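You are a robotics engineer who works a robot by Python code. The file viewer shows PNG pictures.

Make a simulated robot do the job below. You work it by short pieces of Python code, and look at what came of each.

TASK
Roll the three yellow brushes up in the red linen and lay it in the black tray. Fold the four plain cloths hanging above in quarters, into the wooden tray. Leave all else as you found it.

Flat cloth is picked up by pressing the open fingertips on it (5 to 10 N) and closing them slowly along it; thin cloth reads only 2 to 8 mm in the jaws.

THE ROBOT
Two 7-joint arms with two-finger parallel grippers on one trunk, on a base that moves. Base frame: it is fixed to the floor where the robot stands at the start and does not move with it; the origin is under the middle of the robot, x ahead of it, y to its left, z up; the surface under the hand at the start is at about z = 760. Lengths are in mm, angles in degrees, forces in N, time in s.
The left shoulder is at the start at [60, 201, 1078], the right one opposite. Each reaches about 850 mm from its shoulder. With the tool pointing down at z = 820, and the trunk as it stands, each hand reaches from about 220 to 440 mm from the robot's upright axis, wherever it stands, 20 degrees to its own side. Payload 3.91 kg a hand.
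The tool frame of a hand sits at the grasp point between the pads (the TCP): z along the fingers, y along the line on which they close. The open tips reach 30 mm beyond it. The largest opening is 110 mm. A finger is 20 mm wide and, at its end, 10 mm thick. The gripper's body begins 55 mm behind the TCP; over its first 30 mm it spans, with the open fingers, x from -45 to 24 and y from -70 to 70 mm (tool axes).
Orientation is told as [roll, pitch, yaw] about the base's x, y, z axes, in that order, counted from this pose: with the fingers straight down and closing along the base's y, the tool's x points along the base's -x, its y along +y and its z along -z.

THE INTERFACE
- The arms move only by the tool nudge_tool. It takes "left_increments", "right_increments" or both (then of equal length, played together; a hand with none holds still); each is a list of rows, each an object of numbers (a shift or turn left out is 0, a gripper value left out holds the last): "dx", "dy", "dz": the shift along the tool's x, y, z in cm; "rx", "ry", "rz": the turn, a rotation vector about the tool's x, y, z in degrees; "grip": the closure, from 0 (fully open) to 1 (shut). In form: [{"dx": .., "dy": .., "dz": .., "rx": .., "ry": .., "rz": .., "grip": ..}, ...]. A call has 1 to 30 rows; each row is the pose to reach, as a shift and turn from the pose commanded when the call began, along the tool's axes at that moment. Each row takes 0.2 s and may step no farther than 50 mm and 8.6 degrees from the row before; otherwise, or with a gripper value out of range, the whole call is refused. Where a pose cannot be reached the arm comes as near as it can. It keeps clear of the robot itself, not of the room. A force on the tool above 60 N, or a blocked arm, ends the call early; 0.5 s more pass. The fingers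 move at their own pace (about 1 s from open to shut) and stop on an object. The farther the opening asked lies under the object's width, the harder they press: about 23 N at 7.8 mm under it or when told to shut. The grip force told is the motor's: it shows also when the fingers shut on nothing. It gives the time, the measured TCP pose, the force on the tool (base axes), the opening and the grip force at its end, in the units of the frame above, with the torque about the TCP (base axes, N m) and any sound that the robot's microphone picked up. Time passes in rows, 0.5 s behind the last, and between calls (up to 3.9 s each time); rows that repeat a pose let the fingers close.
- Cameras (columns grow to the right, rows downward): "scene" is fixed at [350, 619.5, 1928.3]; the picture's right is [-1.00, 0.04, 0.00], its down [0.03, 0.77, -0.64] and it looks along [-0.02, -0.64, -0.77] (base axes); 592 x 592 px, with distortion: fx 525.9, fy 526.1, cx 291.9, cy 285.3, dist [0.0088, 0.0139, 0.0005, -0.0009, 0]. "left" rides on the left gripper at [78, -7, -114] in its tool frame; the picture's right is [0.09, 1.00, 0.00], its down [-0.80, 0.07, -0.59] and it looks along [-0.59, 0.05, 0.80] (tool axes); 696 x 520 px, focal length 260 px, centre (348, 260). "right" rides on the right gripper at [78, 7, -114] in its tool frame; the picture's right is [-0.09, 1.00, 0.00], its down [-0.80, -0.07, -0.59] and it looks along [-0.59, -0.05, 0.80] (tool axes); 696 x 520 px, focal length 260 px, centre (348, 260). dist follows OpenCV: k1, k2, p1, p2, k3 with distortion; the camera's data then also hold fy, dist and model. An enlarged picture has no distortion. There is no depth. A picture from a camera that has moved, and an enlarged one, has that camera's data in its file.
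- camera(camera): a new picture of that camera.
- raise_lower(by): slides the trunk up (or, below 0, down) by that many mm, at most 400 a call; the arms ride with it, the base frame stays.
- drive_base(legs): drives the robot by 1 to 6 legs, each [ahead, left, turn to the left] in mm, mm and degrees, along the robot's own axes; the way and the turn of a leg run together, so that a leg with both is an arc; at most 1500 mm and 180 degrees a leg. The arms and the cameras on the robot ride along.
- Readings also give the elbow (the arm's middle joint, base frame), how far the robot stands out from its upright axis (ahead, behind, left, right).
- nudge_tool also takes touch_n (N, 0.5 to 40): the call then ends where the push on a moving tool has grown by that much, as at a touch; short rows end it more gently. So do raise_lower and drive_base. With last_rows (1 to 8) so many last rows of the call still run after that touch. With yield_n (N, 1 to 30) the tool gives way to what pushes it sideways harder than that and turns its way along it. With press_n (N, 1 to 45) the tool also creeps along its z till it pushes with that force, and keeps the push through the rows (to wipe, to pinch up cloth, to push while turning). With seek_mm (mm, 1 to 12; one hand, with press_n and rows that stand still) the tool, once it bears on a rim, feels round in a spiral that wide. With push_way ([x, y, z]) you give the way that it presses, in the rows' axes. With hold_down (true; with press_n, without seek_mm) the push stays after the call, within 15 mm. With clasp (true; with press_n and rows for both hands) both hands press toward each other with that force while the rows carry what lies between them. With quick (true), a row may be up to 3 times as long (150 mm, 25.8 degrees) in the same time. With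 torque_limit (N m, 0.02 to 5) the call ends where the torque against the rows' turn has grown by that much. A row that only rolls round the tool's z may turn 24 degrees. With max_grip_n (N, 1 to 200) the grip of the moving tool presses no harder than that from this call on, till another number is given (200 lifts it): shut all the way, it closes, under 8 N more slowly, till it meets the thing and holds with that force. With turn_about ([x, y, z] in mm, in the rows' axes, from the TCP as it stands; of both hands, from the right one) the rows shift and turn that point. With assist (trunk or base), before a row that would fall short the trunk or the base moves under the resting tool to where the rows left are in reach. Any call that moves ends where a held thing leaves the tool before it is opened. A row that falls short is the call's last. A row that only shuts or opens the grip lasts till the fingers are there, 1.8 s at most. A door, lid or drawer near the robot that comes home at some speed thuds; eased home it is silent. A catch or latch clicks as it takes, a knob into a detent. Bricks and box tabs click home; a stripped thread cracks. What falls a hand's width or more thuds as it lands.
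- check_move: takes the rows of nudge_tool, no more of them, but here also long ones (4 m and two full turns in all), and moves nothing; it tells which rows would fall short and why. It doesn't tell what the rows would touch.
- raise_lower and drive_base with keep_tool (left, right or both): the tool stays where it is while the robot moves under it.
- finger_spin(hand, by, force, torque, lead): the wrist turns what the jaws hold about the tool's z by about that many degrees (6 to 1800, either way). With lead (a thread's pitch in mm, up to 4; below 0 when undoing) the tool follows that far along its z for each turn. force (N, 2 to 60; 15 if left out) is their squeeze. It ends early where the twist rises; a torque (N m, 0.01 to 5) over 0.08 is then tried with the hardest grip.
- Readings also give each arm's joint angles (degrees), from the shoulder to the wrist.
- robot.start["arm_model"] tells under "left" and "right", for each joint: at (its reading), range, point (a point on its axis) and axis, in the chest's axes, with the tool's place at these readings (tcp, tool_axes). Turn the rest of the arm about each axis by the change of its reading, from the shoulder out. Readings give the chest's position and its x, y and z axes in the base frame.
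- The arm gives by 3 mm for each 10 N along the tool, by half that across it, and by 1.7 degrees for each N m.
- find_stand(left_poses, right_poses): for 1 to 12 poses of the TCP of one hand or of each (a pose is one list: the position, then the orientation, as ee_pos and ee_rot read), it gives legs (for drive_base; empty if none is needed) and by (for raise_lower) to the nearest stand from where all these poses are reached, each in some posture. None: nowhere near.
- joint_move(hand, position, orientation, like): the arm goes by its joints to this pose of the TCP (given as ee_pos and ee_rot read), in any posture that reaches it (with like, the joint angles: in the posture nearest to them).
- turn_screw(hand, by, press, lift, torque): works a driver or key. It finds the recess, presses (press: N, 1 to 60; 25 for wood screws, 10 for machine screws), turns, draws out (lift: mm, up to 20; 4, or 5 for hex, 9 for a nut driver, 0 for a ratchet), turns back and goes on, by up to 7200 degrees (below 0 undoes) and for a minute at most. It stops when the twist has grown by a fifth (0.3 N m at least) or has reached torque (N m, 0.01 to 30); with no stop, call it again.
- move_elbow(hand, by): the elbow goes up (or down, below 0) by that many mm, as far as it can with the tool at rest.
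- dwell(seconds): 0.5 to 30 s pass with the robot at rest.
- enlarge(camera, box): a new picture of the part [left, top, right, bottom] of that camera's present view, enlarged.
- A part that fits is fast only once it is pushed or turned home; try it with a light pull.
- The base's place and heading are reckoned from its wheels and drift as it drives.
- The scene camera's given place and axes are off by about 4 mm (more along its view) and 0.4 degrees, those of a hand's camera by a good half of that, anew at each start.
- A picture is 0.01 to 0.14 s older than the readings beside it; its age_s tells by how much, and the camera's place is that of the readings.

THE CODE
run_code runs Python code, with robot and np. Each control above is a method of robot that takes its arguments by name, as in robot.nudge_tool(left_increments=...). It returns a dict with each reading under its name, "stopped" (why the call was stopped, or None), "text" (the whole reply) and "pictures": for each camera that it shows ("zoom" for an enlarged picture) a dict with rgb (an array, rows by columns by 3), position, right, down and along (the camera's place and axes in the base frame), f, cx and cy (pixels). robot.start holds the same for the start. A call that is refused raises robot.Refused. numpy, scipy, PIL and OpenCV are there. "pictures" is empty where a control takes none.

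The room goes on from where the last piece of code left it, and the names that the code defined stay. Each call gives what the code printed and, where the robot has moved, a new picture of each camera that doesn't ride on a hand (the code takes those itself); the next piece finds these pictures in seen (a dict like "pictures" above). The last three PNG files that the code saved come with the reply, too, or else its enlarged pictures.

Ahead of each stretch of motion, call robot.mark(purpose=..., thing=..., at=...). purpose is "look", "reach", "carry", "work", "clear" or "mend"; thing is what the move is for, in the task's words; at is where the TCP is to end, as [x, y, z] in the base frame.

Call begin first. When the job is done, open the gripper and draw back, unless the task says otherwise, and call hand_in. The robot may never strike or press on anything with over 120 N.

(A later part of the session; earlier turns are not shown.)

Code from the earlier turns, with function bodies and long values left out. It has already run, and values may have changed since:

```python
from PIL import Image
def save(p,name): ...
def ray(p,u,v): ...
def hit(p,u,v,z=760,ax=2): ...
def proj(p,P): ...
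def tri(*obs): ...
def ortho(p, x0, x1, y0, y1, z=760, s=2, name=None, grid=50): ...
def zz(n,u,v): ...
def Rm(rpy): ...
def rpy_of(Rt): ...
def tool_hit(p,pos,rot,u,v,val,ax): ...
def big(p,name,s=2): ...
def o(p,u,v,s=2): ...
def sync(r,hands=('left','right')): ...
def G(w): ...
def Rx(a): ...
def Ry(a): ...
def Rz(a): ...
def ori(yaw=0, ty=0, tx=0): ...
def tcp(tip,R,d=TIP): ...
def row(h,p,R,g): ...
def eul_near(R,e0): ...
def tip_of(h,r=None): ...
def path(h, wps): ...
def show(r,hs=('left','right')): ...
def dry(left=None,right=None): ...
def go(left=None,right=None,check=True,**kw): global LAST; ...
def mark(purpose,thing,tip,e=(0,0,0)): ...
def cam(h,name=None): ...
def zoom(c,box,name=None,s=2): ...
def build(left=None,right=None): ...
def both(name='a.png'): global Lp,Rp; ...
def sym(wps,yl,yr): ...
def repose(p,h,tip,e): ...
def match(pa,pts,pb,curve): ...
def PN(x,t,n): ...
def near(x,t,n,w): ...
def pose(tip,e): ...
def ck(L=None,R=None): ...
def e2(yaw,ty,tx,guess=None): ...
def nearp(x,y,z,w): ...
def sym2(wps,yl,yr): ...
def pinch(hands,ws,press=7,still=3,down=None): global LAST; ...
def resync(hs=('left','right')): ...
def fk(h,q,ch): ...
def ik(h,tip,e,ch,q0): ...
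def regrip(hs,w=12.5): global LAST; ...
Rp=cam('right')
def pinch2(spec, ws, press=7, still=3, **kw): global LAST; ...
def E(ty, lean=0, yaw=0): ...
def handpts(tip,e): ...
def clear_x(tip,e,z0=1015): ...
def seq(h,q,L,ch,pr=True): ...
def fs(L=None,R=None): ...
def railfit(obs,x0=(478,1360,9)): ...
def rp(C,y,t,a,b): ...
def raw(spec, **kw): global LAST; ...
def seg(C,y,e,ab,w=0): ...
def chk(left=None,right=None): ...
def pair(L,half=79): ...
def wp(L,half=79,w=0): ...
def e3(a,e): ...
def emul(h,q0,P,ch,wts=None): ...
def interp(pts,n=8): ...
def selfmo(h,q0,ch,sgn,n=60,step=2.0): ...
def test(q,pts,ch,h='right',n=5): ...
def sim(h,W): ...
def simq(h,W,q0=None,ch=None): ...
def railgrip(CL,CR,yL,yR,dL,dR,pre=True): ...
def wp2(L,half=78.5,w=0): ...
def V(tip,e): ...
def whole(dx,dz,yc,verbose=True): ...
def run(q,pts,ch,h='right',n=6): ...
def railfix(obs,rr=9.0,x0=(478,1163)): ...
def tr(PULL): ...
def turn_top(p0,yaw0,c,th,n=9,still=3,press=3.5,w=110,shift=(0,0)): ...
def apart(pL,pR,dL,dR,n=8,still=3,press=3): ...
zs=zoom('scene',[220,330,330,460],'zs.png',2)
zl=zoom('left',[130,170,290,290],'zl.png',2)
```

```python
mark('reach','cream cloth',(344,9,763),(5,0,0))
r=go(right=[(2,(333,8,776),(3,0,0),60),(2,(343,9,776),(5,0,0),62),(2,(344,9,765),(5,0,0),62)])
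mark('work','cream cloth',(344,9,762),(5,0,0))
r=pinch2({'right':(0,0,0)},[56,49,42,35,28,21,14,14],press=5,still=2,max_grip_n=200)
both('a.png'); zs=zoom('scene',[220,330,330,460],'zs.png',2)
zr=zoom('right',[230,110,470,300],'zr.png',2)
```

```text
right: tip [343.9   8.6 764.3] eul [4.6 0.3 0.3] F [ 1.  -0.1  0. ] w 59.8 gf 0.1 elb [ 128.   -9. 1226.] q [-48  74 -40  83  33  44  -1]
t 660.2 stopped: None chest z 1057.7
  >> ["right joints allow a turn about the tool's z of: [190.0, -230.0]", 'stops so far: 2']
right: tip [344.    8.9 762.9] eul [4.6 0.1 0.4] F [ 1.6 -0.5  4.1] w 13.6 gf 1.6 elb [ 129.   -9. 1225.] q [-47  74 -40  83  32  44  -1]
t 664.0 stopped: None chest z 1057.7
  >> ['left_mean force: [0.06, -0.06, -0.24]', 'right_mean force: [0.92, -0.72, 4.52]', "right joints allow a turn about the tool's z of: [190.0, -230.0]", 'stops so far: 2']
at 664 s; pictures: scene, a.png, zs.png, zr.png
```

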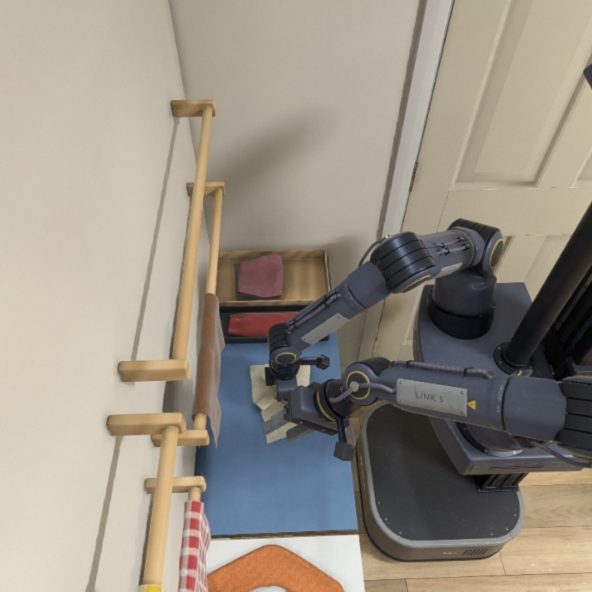

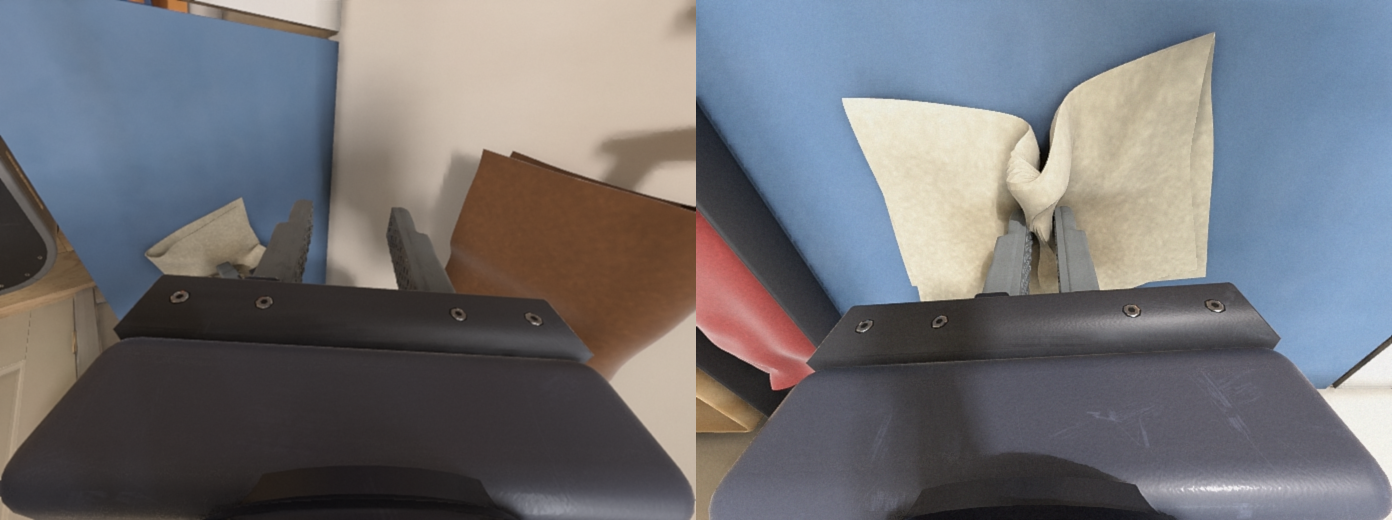

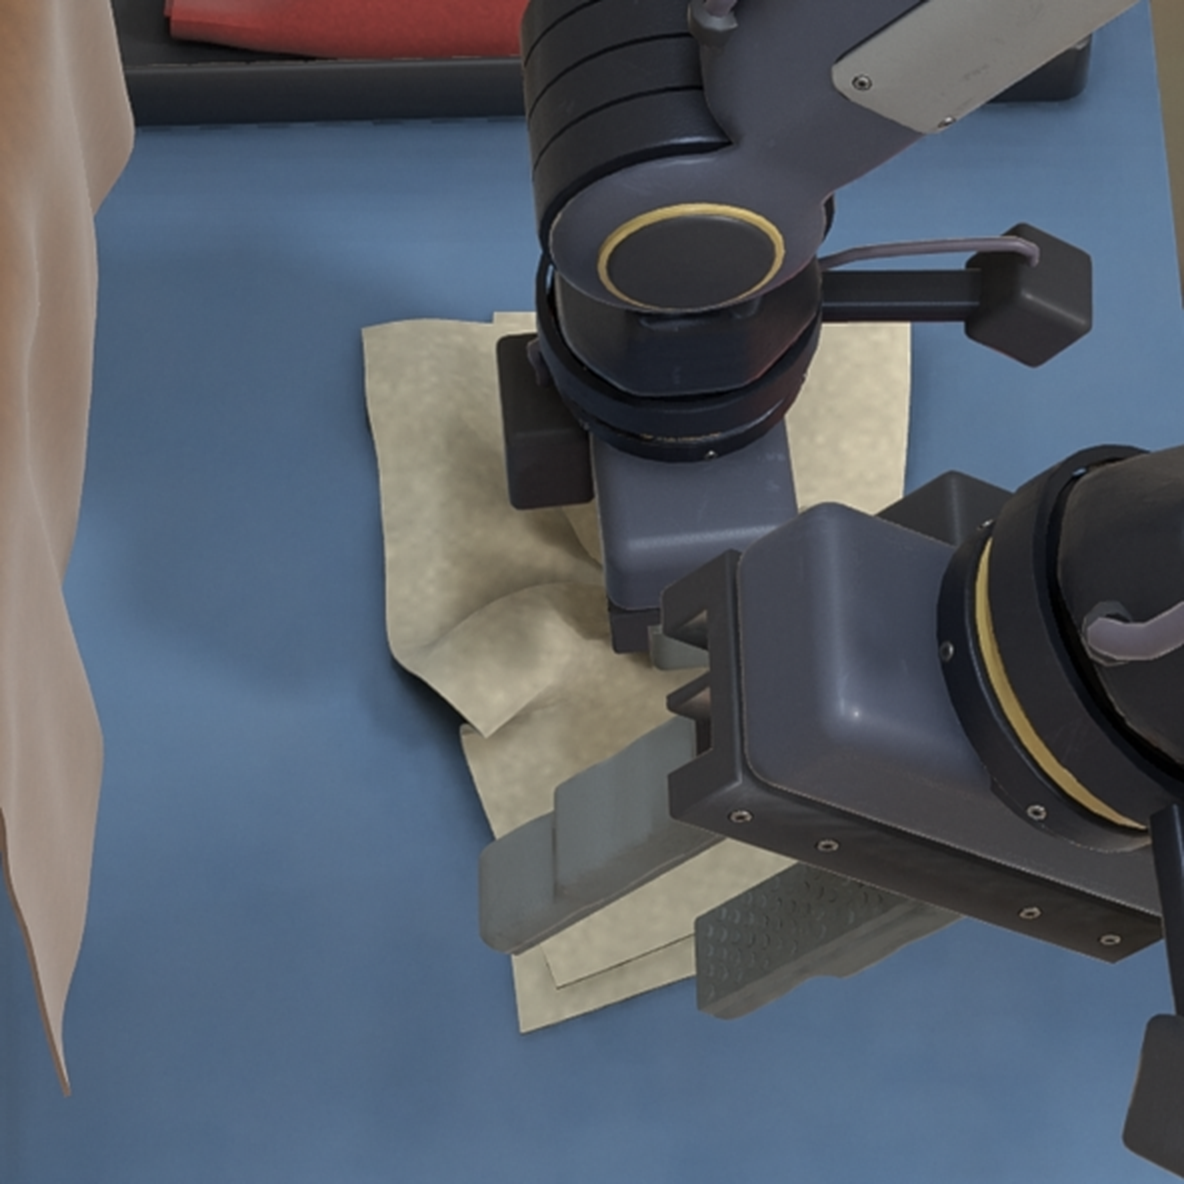

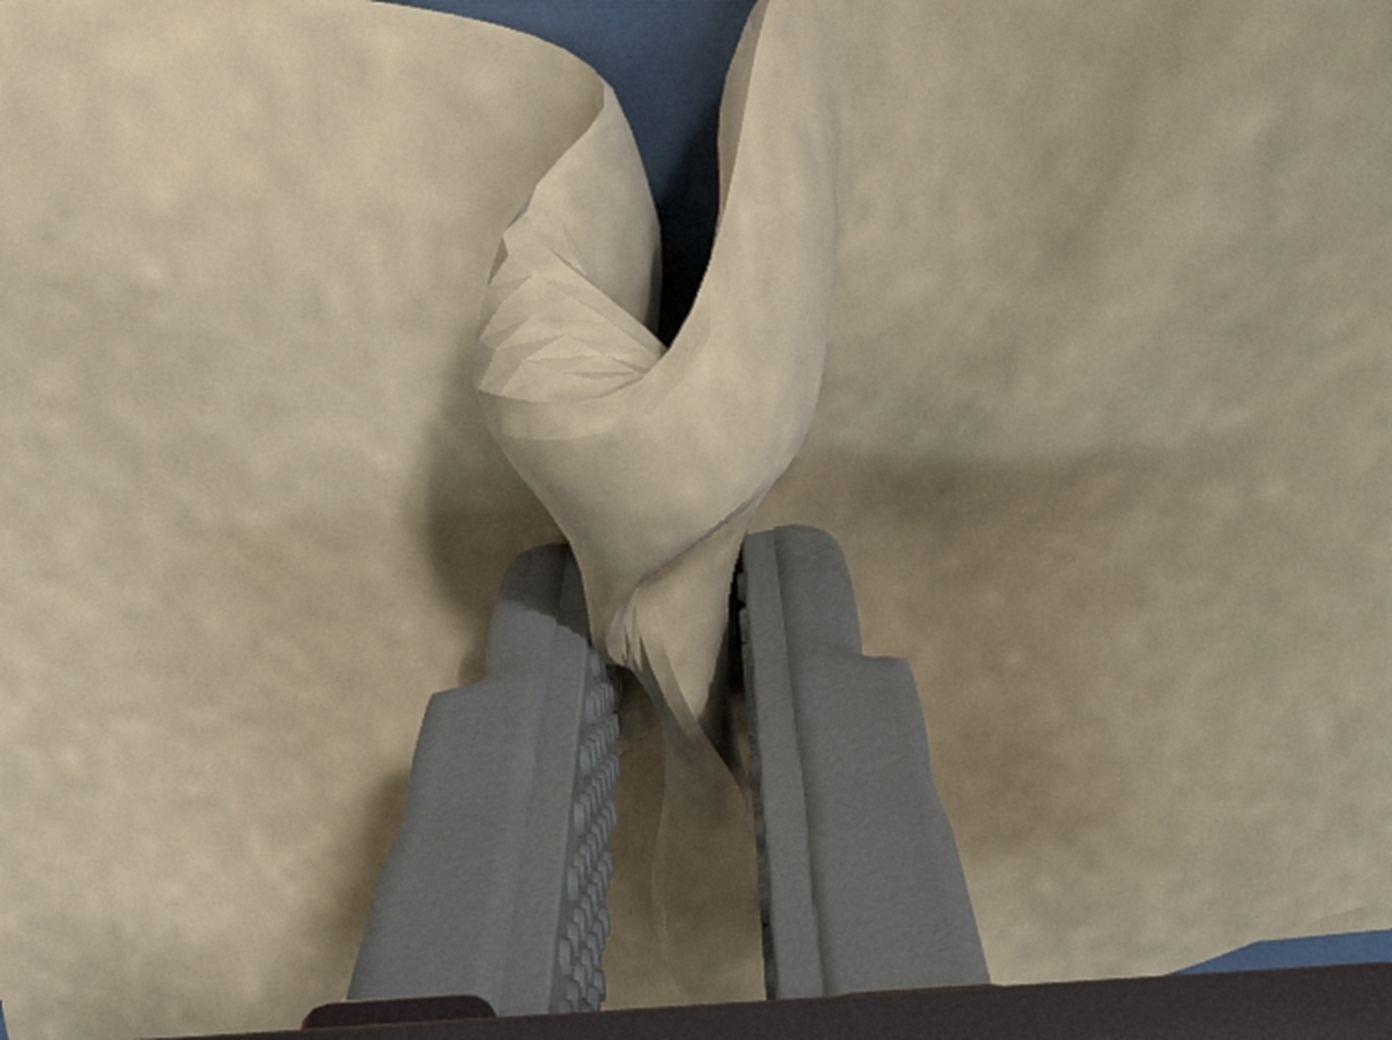

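```python
for nm,uv in dict(TL=(558,988),BL=(521,1033),TR=(362,328),BR=(494,313)).items(): print(nm,hit(*o(zs,*uv),762).round())
Image.fromarray(np.hstack([ortho(Rp,240,450,-135,155,763,2.5,grid=25),ortho(zs,240,450,-135,155,763,2.5,grid=25)])).save('o.png')
zl=zoom('left',[130,170,290,290],'zl.png',2)
```

```text
TL [379. 111. 762.]
BL [388. 122. 762.]
TR [431. -85. 762.]
BR [394. -88. 762.]
at 664 s; pictures: o.png, zl.png
```

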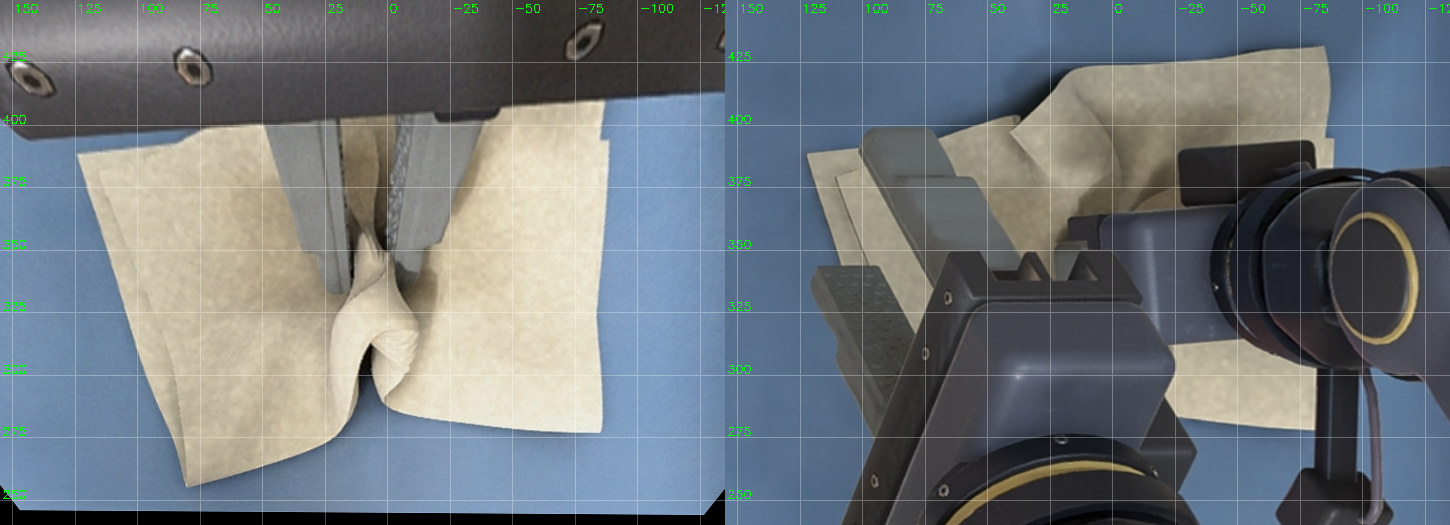

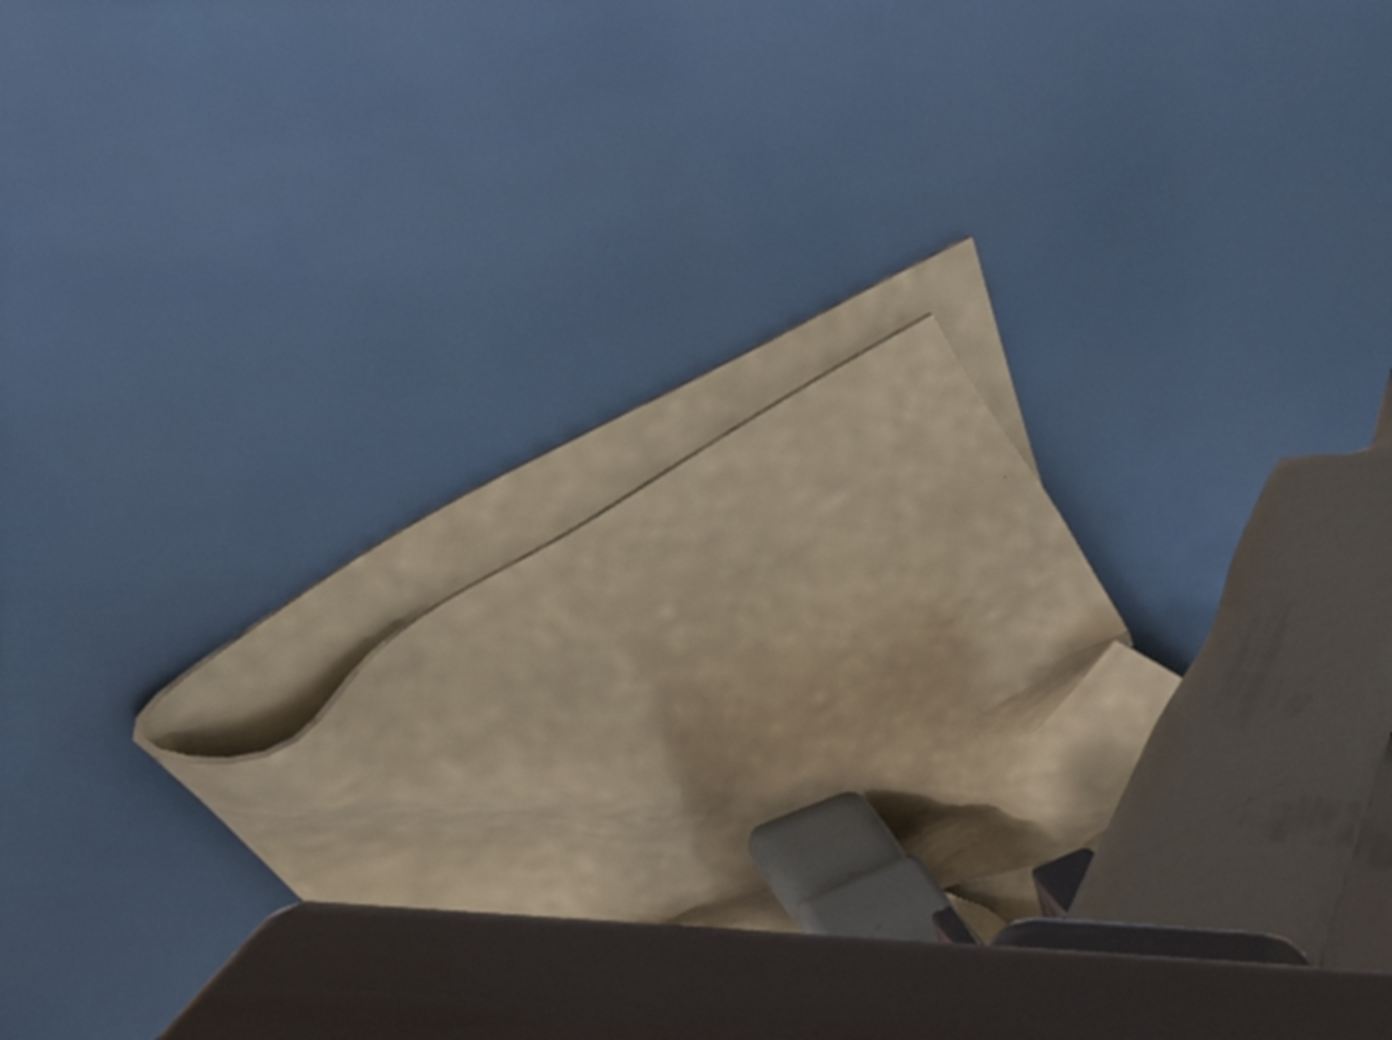

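```python
mark('mend','cream cloth',(344,9,762),(5,0,0))
r=pinch2({'right':(0,0,0)},[24,34,44,54,64,74,84,90],press=4,still=1,max_grip_n=200)
both('a.png'); zs=zoom('scene',[220,330,330,460],'zs.png',2)
Image.fromarray(np.hstack([ortho(Rp,240,450,-145,155,763,2.4,grid=25),ortho(zs,240,450,-145,155,763,2.4,grid=25)])).save('o.png')
```

```text
right: tip [343.7   9.3 762.8] eul [ 5.   0.5 -0.1] F [0.7 1.1 4. ] w 89.8 gf 0.0 elb [ 129.   -8. 1224.] q [-48  75 -40  83  32  44  -1]
t 667.8 stopped: None chest z 1057.7
  >> ['left_mean force: [0.12, -0.05, -0.23]', 'right_mean force: [1.02, 0.45, 3.99]', "right joints allow a turn about the tool's z of: [190.0, -230.0]", 'stops so far: 2']
at 668 s; pictures: scene, a.png, zs.png, o.png
```

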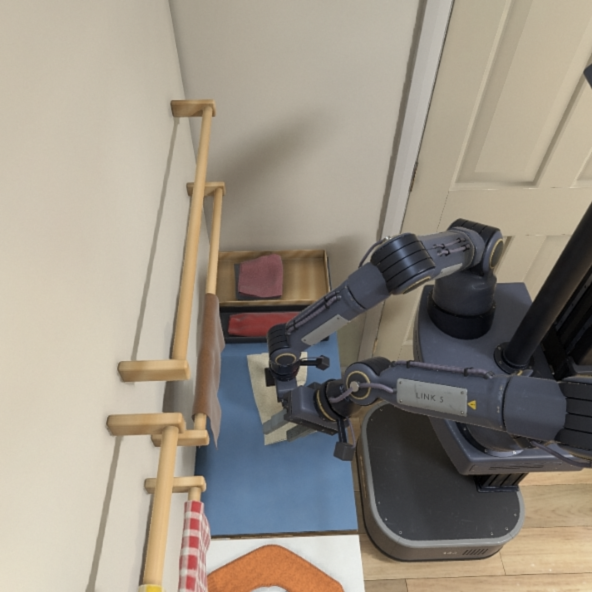

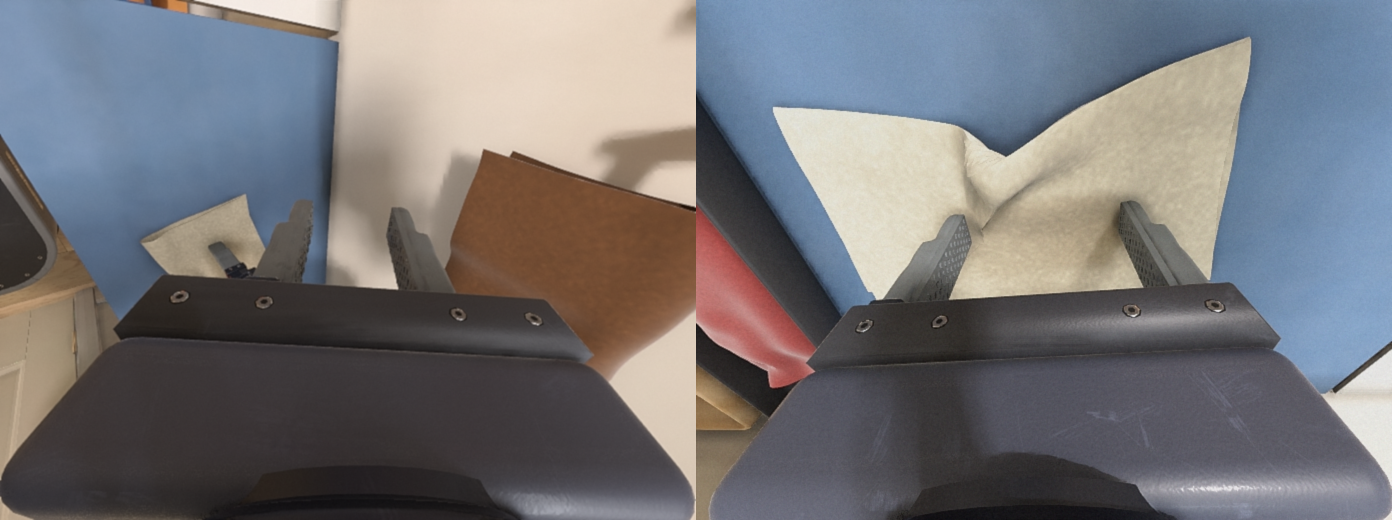

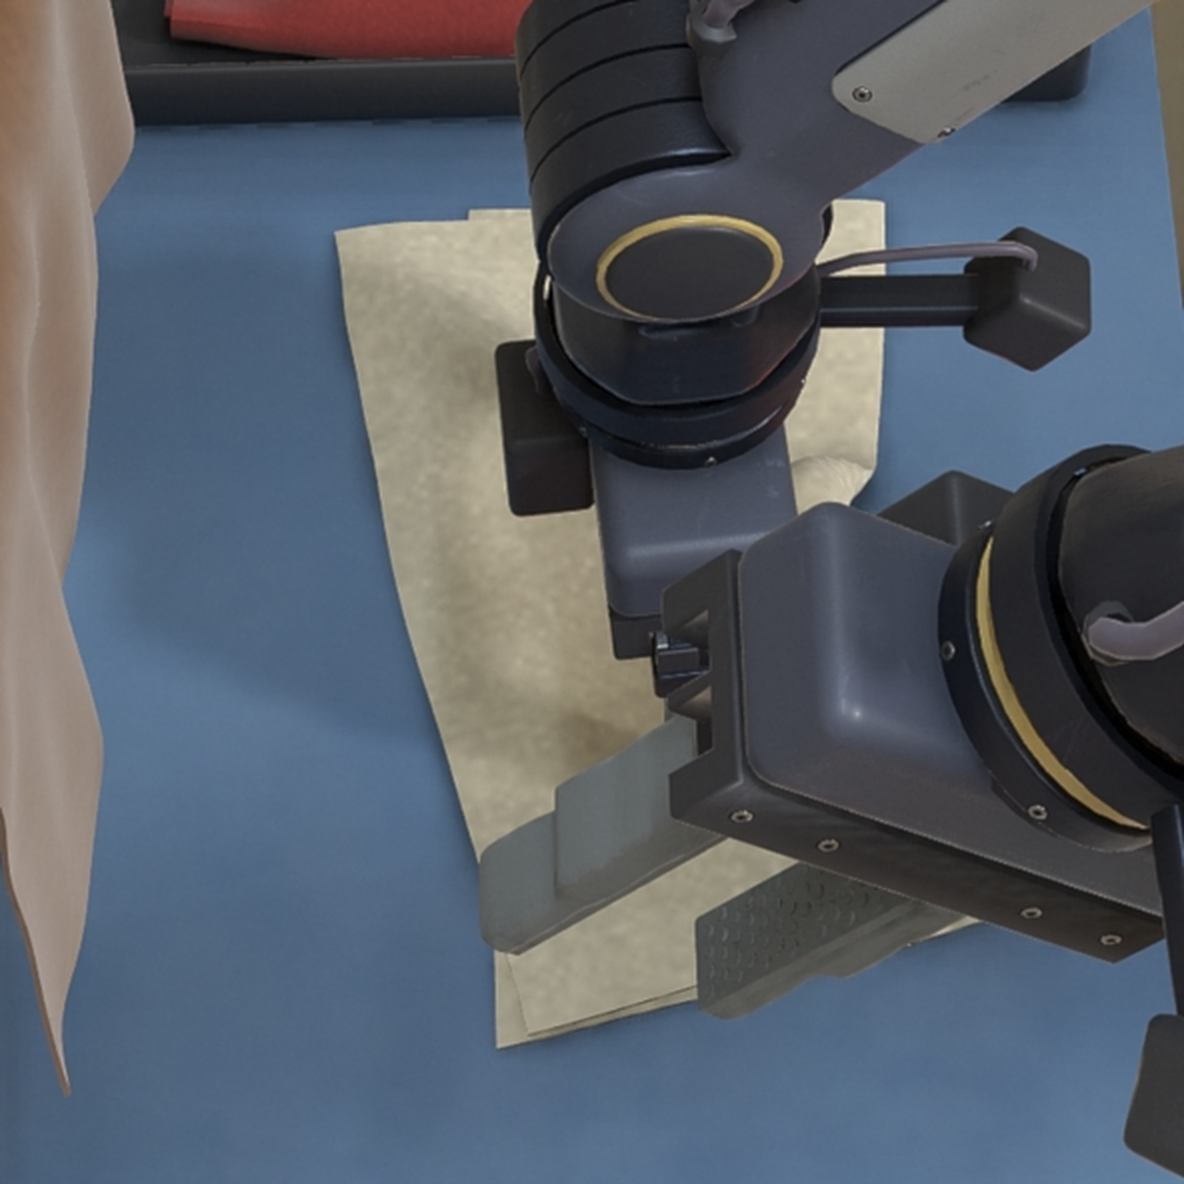

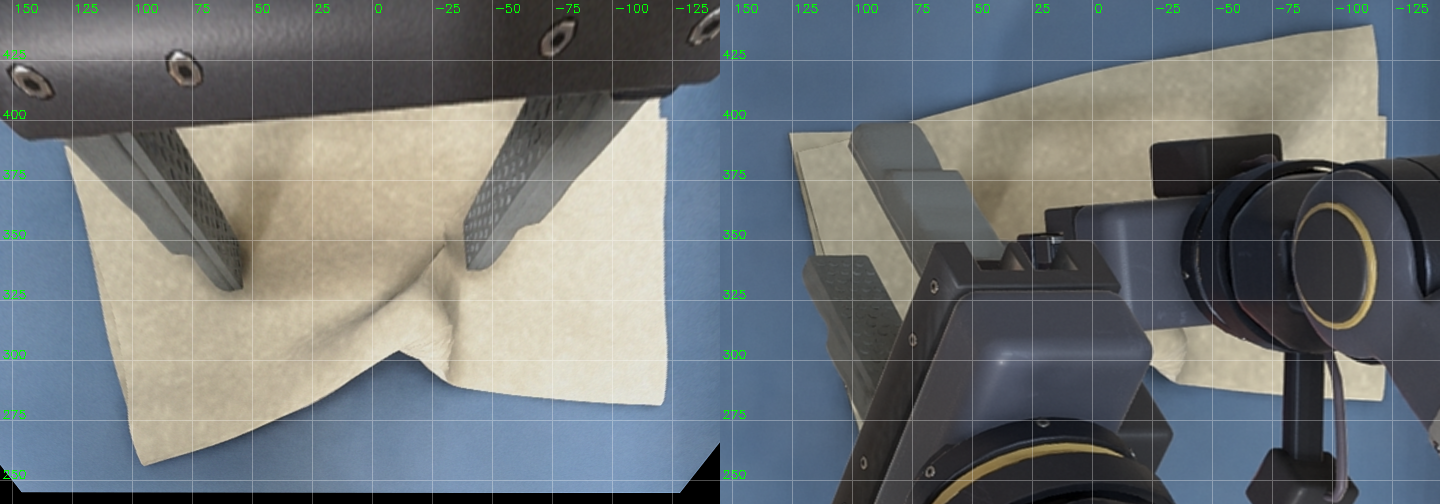

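```python
WR=[(3,(345,7,792),(5,0,0),88),(7,(416,-72,792),(7,0,0),52),(3,(420.5,-77,772),(8,0,0),52)]
sim('right',WR); P=handpts((420.5,-77,792),(8,0,0)); print(P.min(0).round(),P.max(0).round())
mark('mend','cream cloth',(420.5,-77,772),(8,0,0))
r=go(right=WR)
both('a.png'); zs=zoom('scene',[220,330,330,460],'zs.png',2)
Image.fromarray(ortho(Rp,260,470,-145,100,762,3,grid=25)).save('o.png')
```

```text
right elb y -64..-7 x<=179 z>=1205 end [ 180.  -65. 1205.] qend [-33  74 -42  71  28  51 -11] qmin [-49  72 -43  71  28  45 -11] qmax [-33  74 -41  84  32  52   0]
[ 313. -150.  872.] [ 490.   -1. 1072.]
right: tip [419.7 -78.6 770.9] eul [ 7.5 -0.1  0.2] F [ 0.9 -0.6 -0.1] w 52.0 gf 0.0 elb [ 179.   -67.1 1208. ] q [-34  74 -42  72  28  50 -11]
t 670.9 stopped: None chest z 1058.6
  >> ["right joints allow a turn about the tool's z of: [200.0, -210.0]", 'stops so far: 2']
at 671 s; pictures: scene, a.png, zs.png, o.png
```

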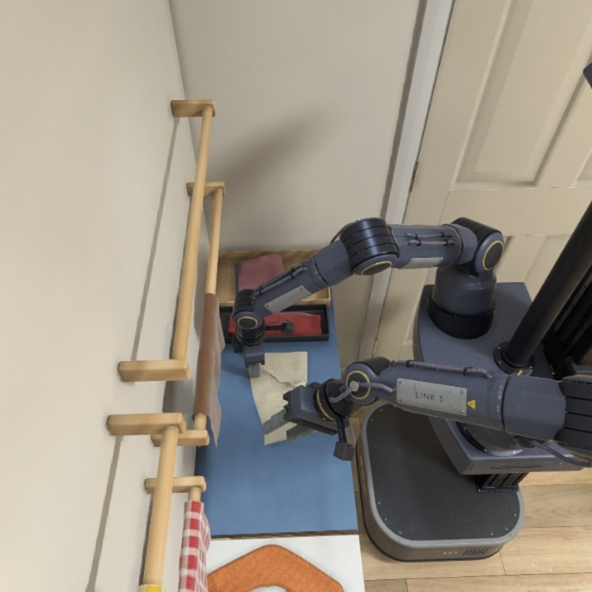

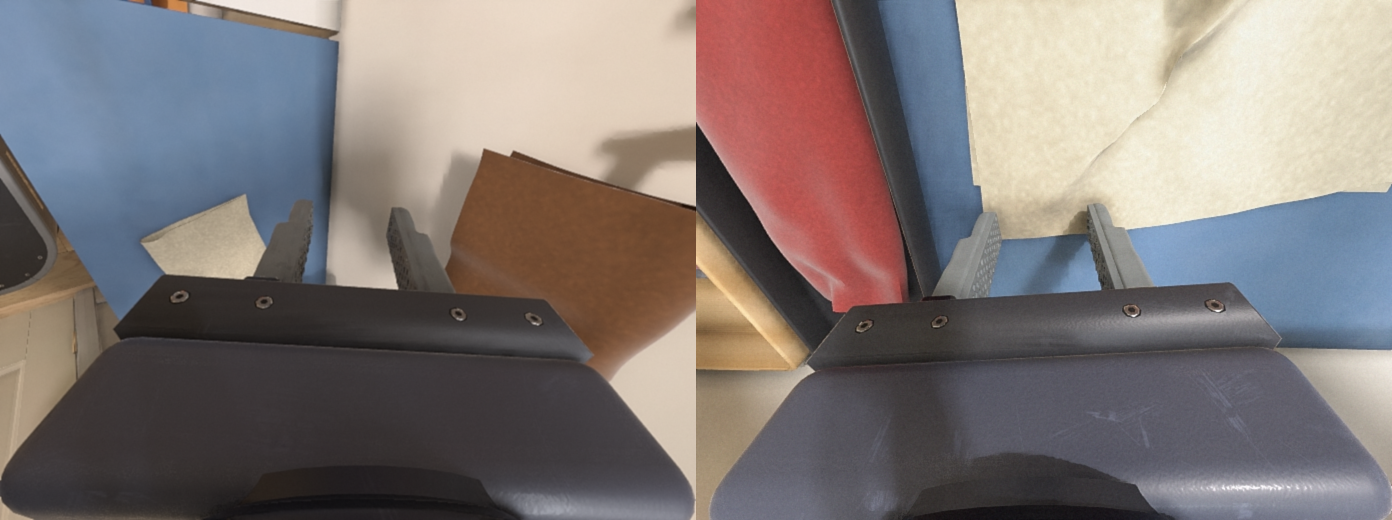

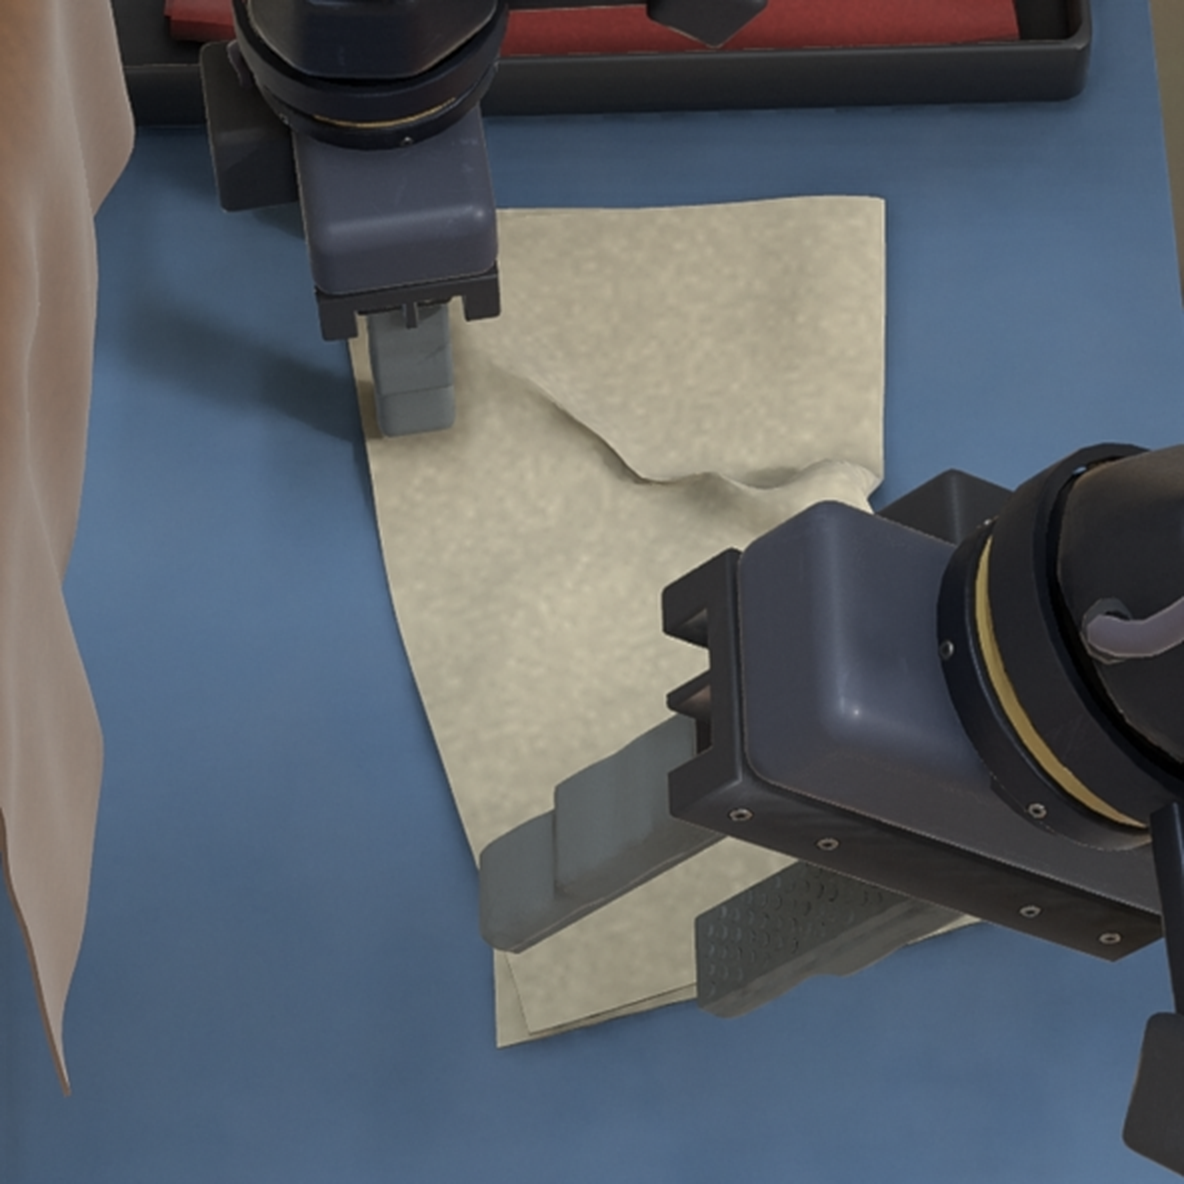

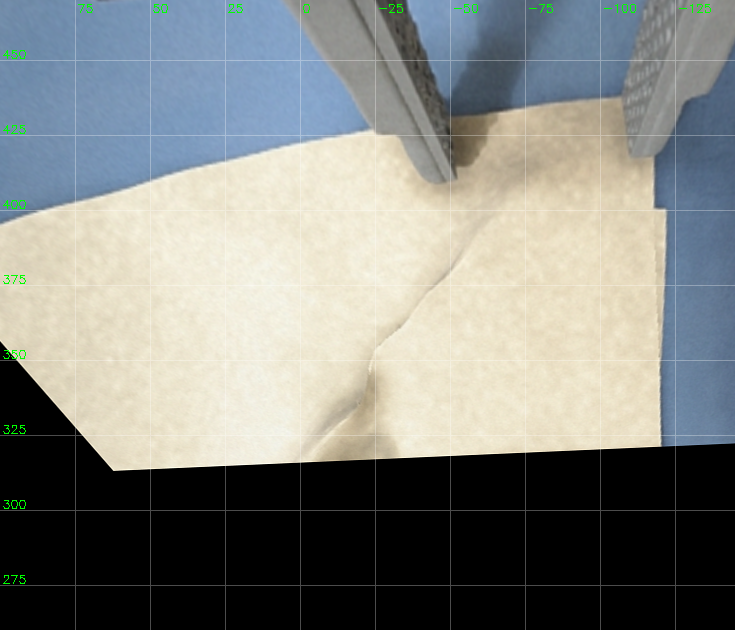

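```python
mark('mend','cream cloth',(417,-53,761),(8,0,0))
r=go(right=[(2,(421,-77,765),(8,0,0),52)])
uy=ori(8,0,0)[:,1]
r=pinch2({'right':uy},[46,40,34,28,22,16,10,0,0],press=6,still=2,max_grip_n=200)
both('a.png'); zs=zoom('scene',[220,330,330,460],'zs.png',2)
Image.fromarray(ortho(Rp,260,470,-145,100,762,3,grid=25)).save('o.png')
```

```text
right: tip [420.1 -78.4 763.6] eul [ 7.5 -0.1  0.2] F [ 1.2 -0.5 -0.2] w 52.0 gf 0.1 elb [ 182.  -67. 1204.] q [-33  75 -42  72  28  49 -11]
t 671.7 stopped: None chest z 1058.6
  >> ["right joints allow a turn about the tool's z of: [200.0, -210.0]", 'stops so far: 2']
right: tip [418.5 -53.8 762.8] eul [ 7.8 -0.3  0.1] F [ 0.9 -2.1  6.3] w 7.8 gf 13.6 elb [ 177.  -54. 1200.] q [-35  76 -41  70  28  50  -8]
t 674.1 stopped: None chest z 1058.6
  >> ["right joints allow a turn about the tool's z of: [200.0, -210.0]", 'stops so far: 2']
at 674 s; pictures: scene, a.png, zs.png, o.png
```

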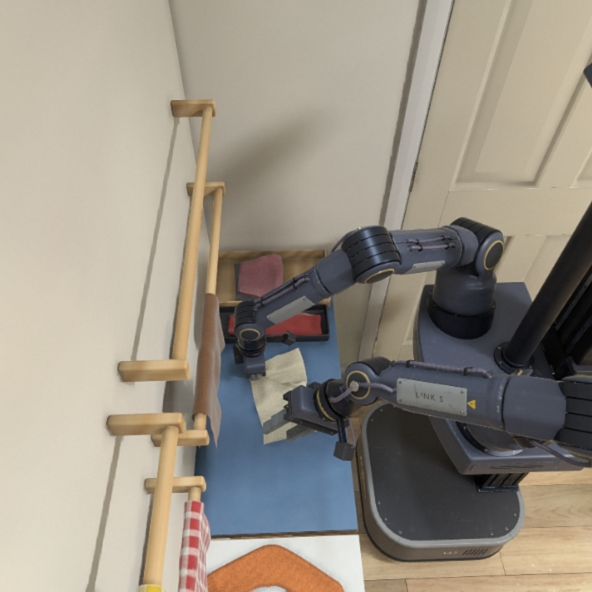

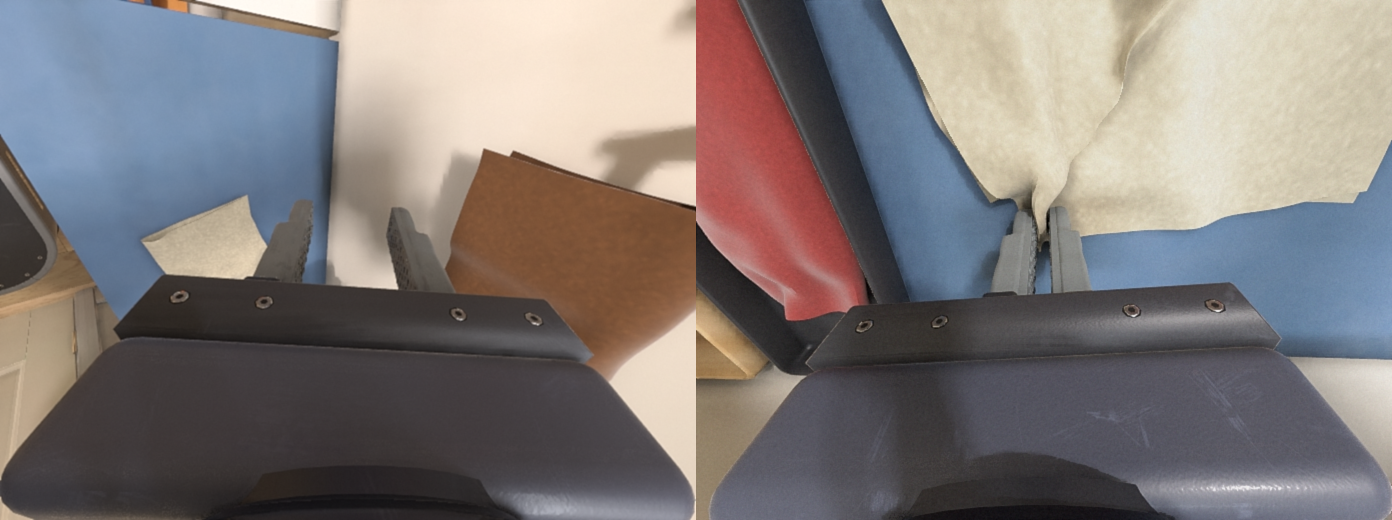

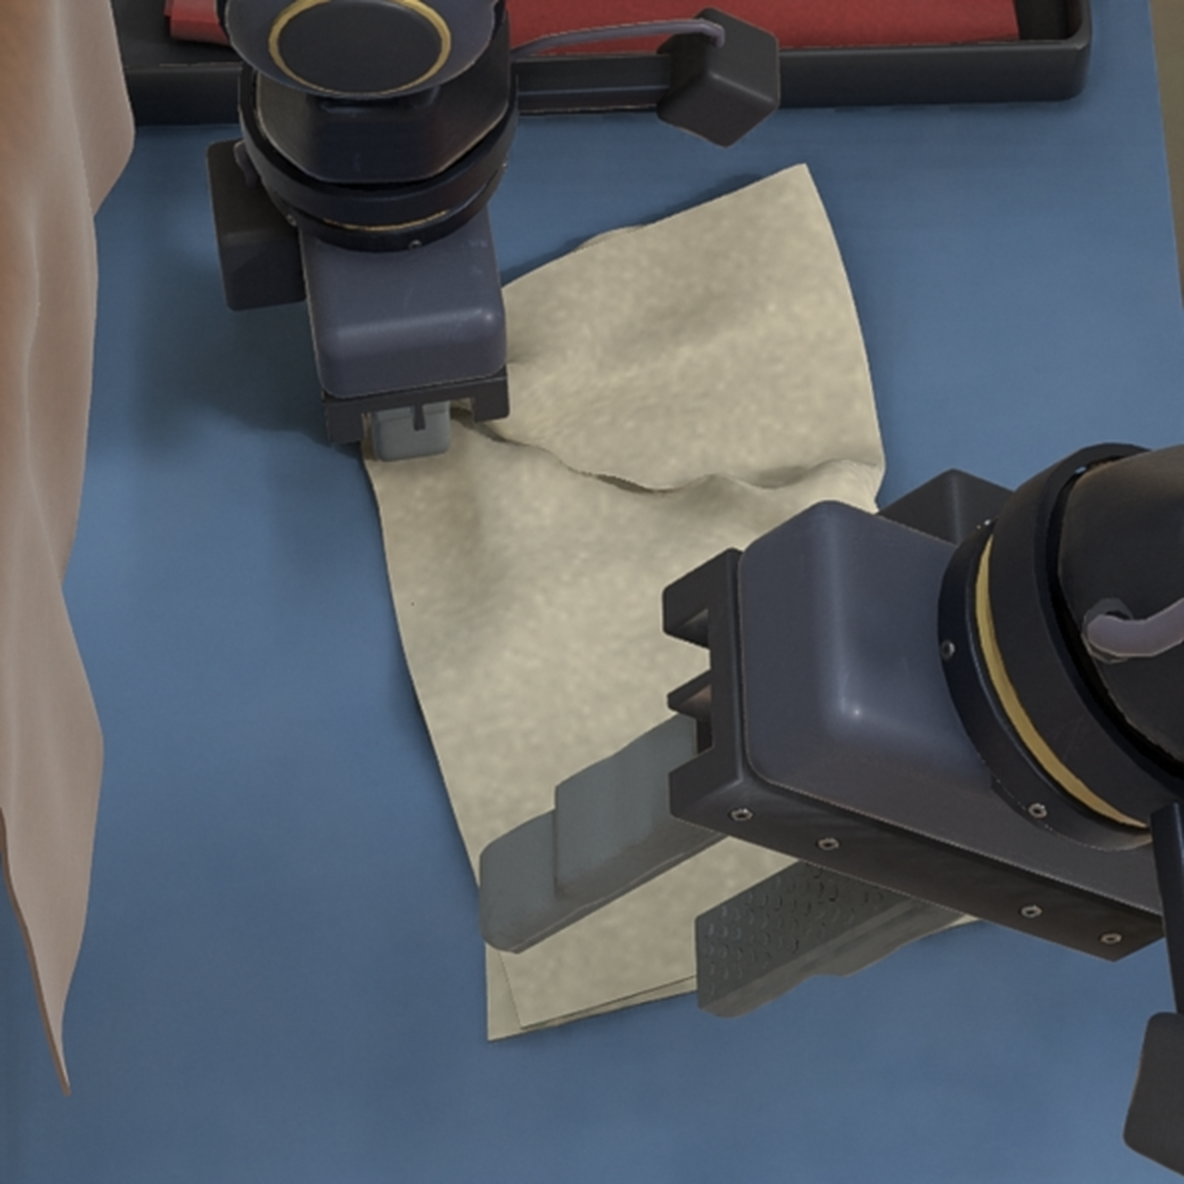

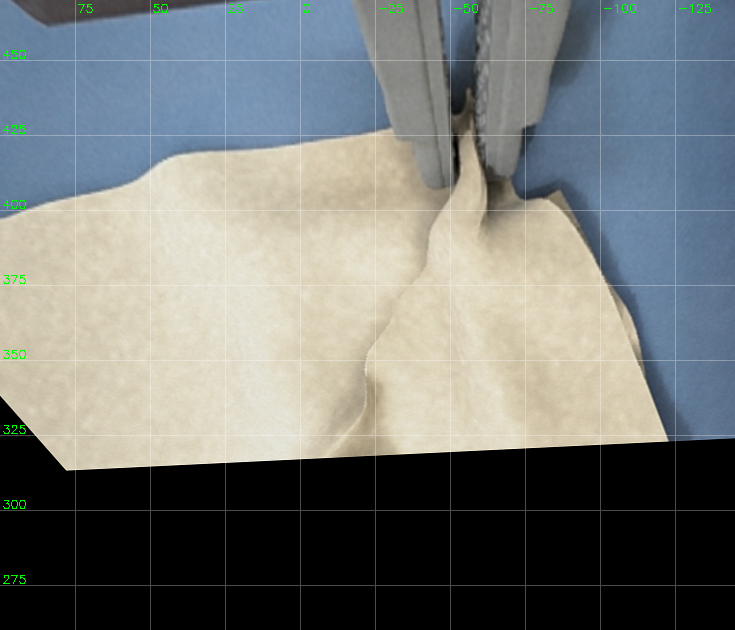

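```python
mark('mend','cream cloth',(362,-66,815),(5,0,0))
r=go(right=[(4,(410,-57,792),(7,0,0),0),(6,(362,-66,815),(5,0,0),0)])
both('a.png'); zs=zoom('scene',[220,330,330,460],'zs.png',2)
Image.fromarray(ortho(Rp,240,470,-145,100,762,3,grid=25)).save('o.png')
```

```text
right: tip [360.4 -66.  814.1] eul [5.2 0.1 0.1] F [ 1.3 -0.1 -0.5] w 3.4 gf 2.8 elb [ 133.  -59. 1266.] q [-42  65 -43  87  27  46  -7]
t 676.6 stopped: None chest z 1058.6
  >> ["right joints allow a turn about the tool's z of: [200.0, -220.0]", 'stops so far: 2']
at 677 s; pictures: scene, a.png, zs.png, o.png
```

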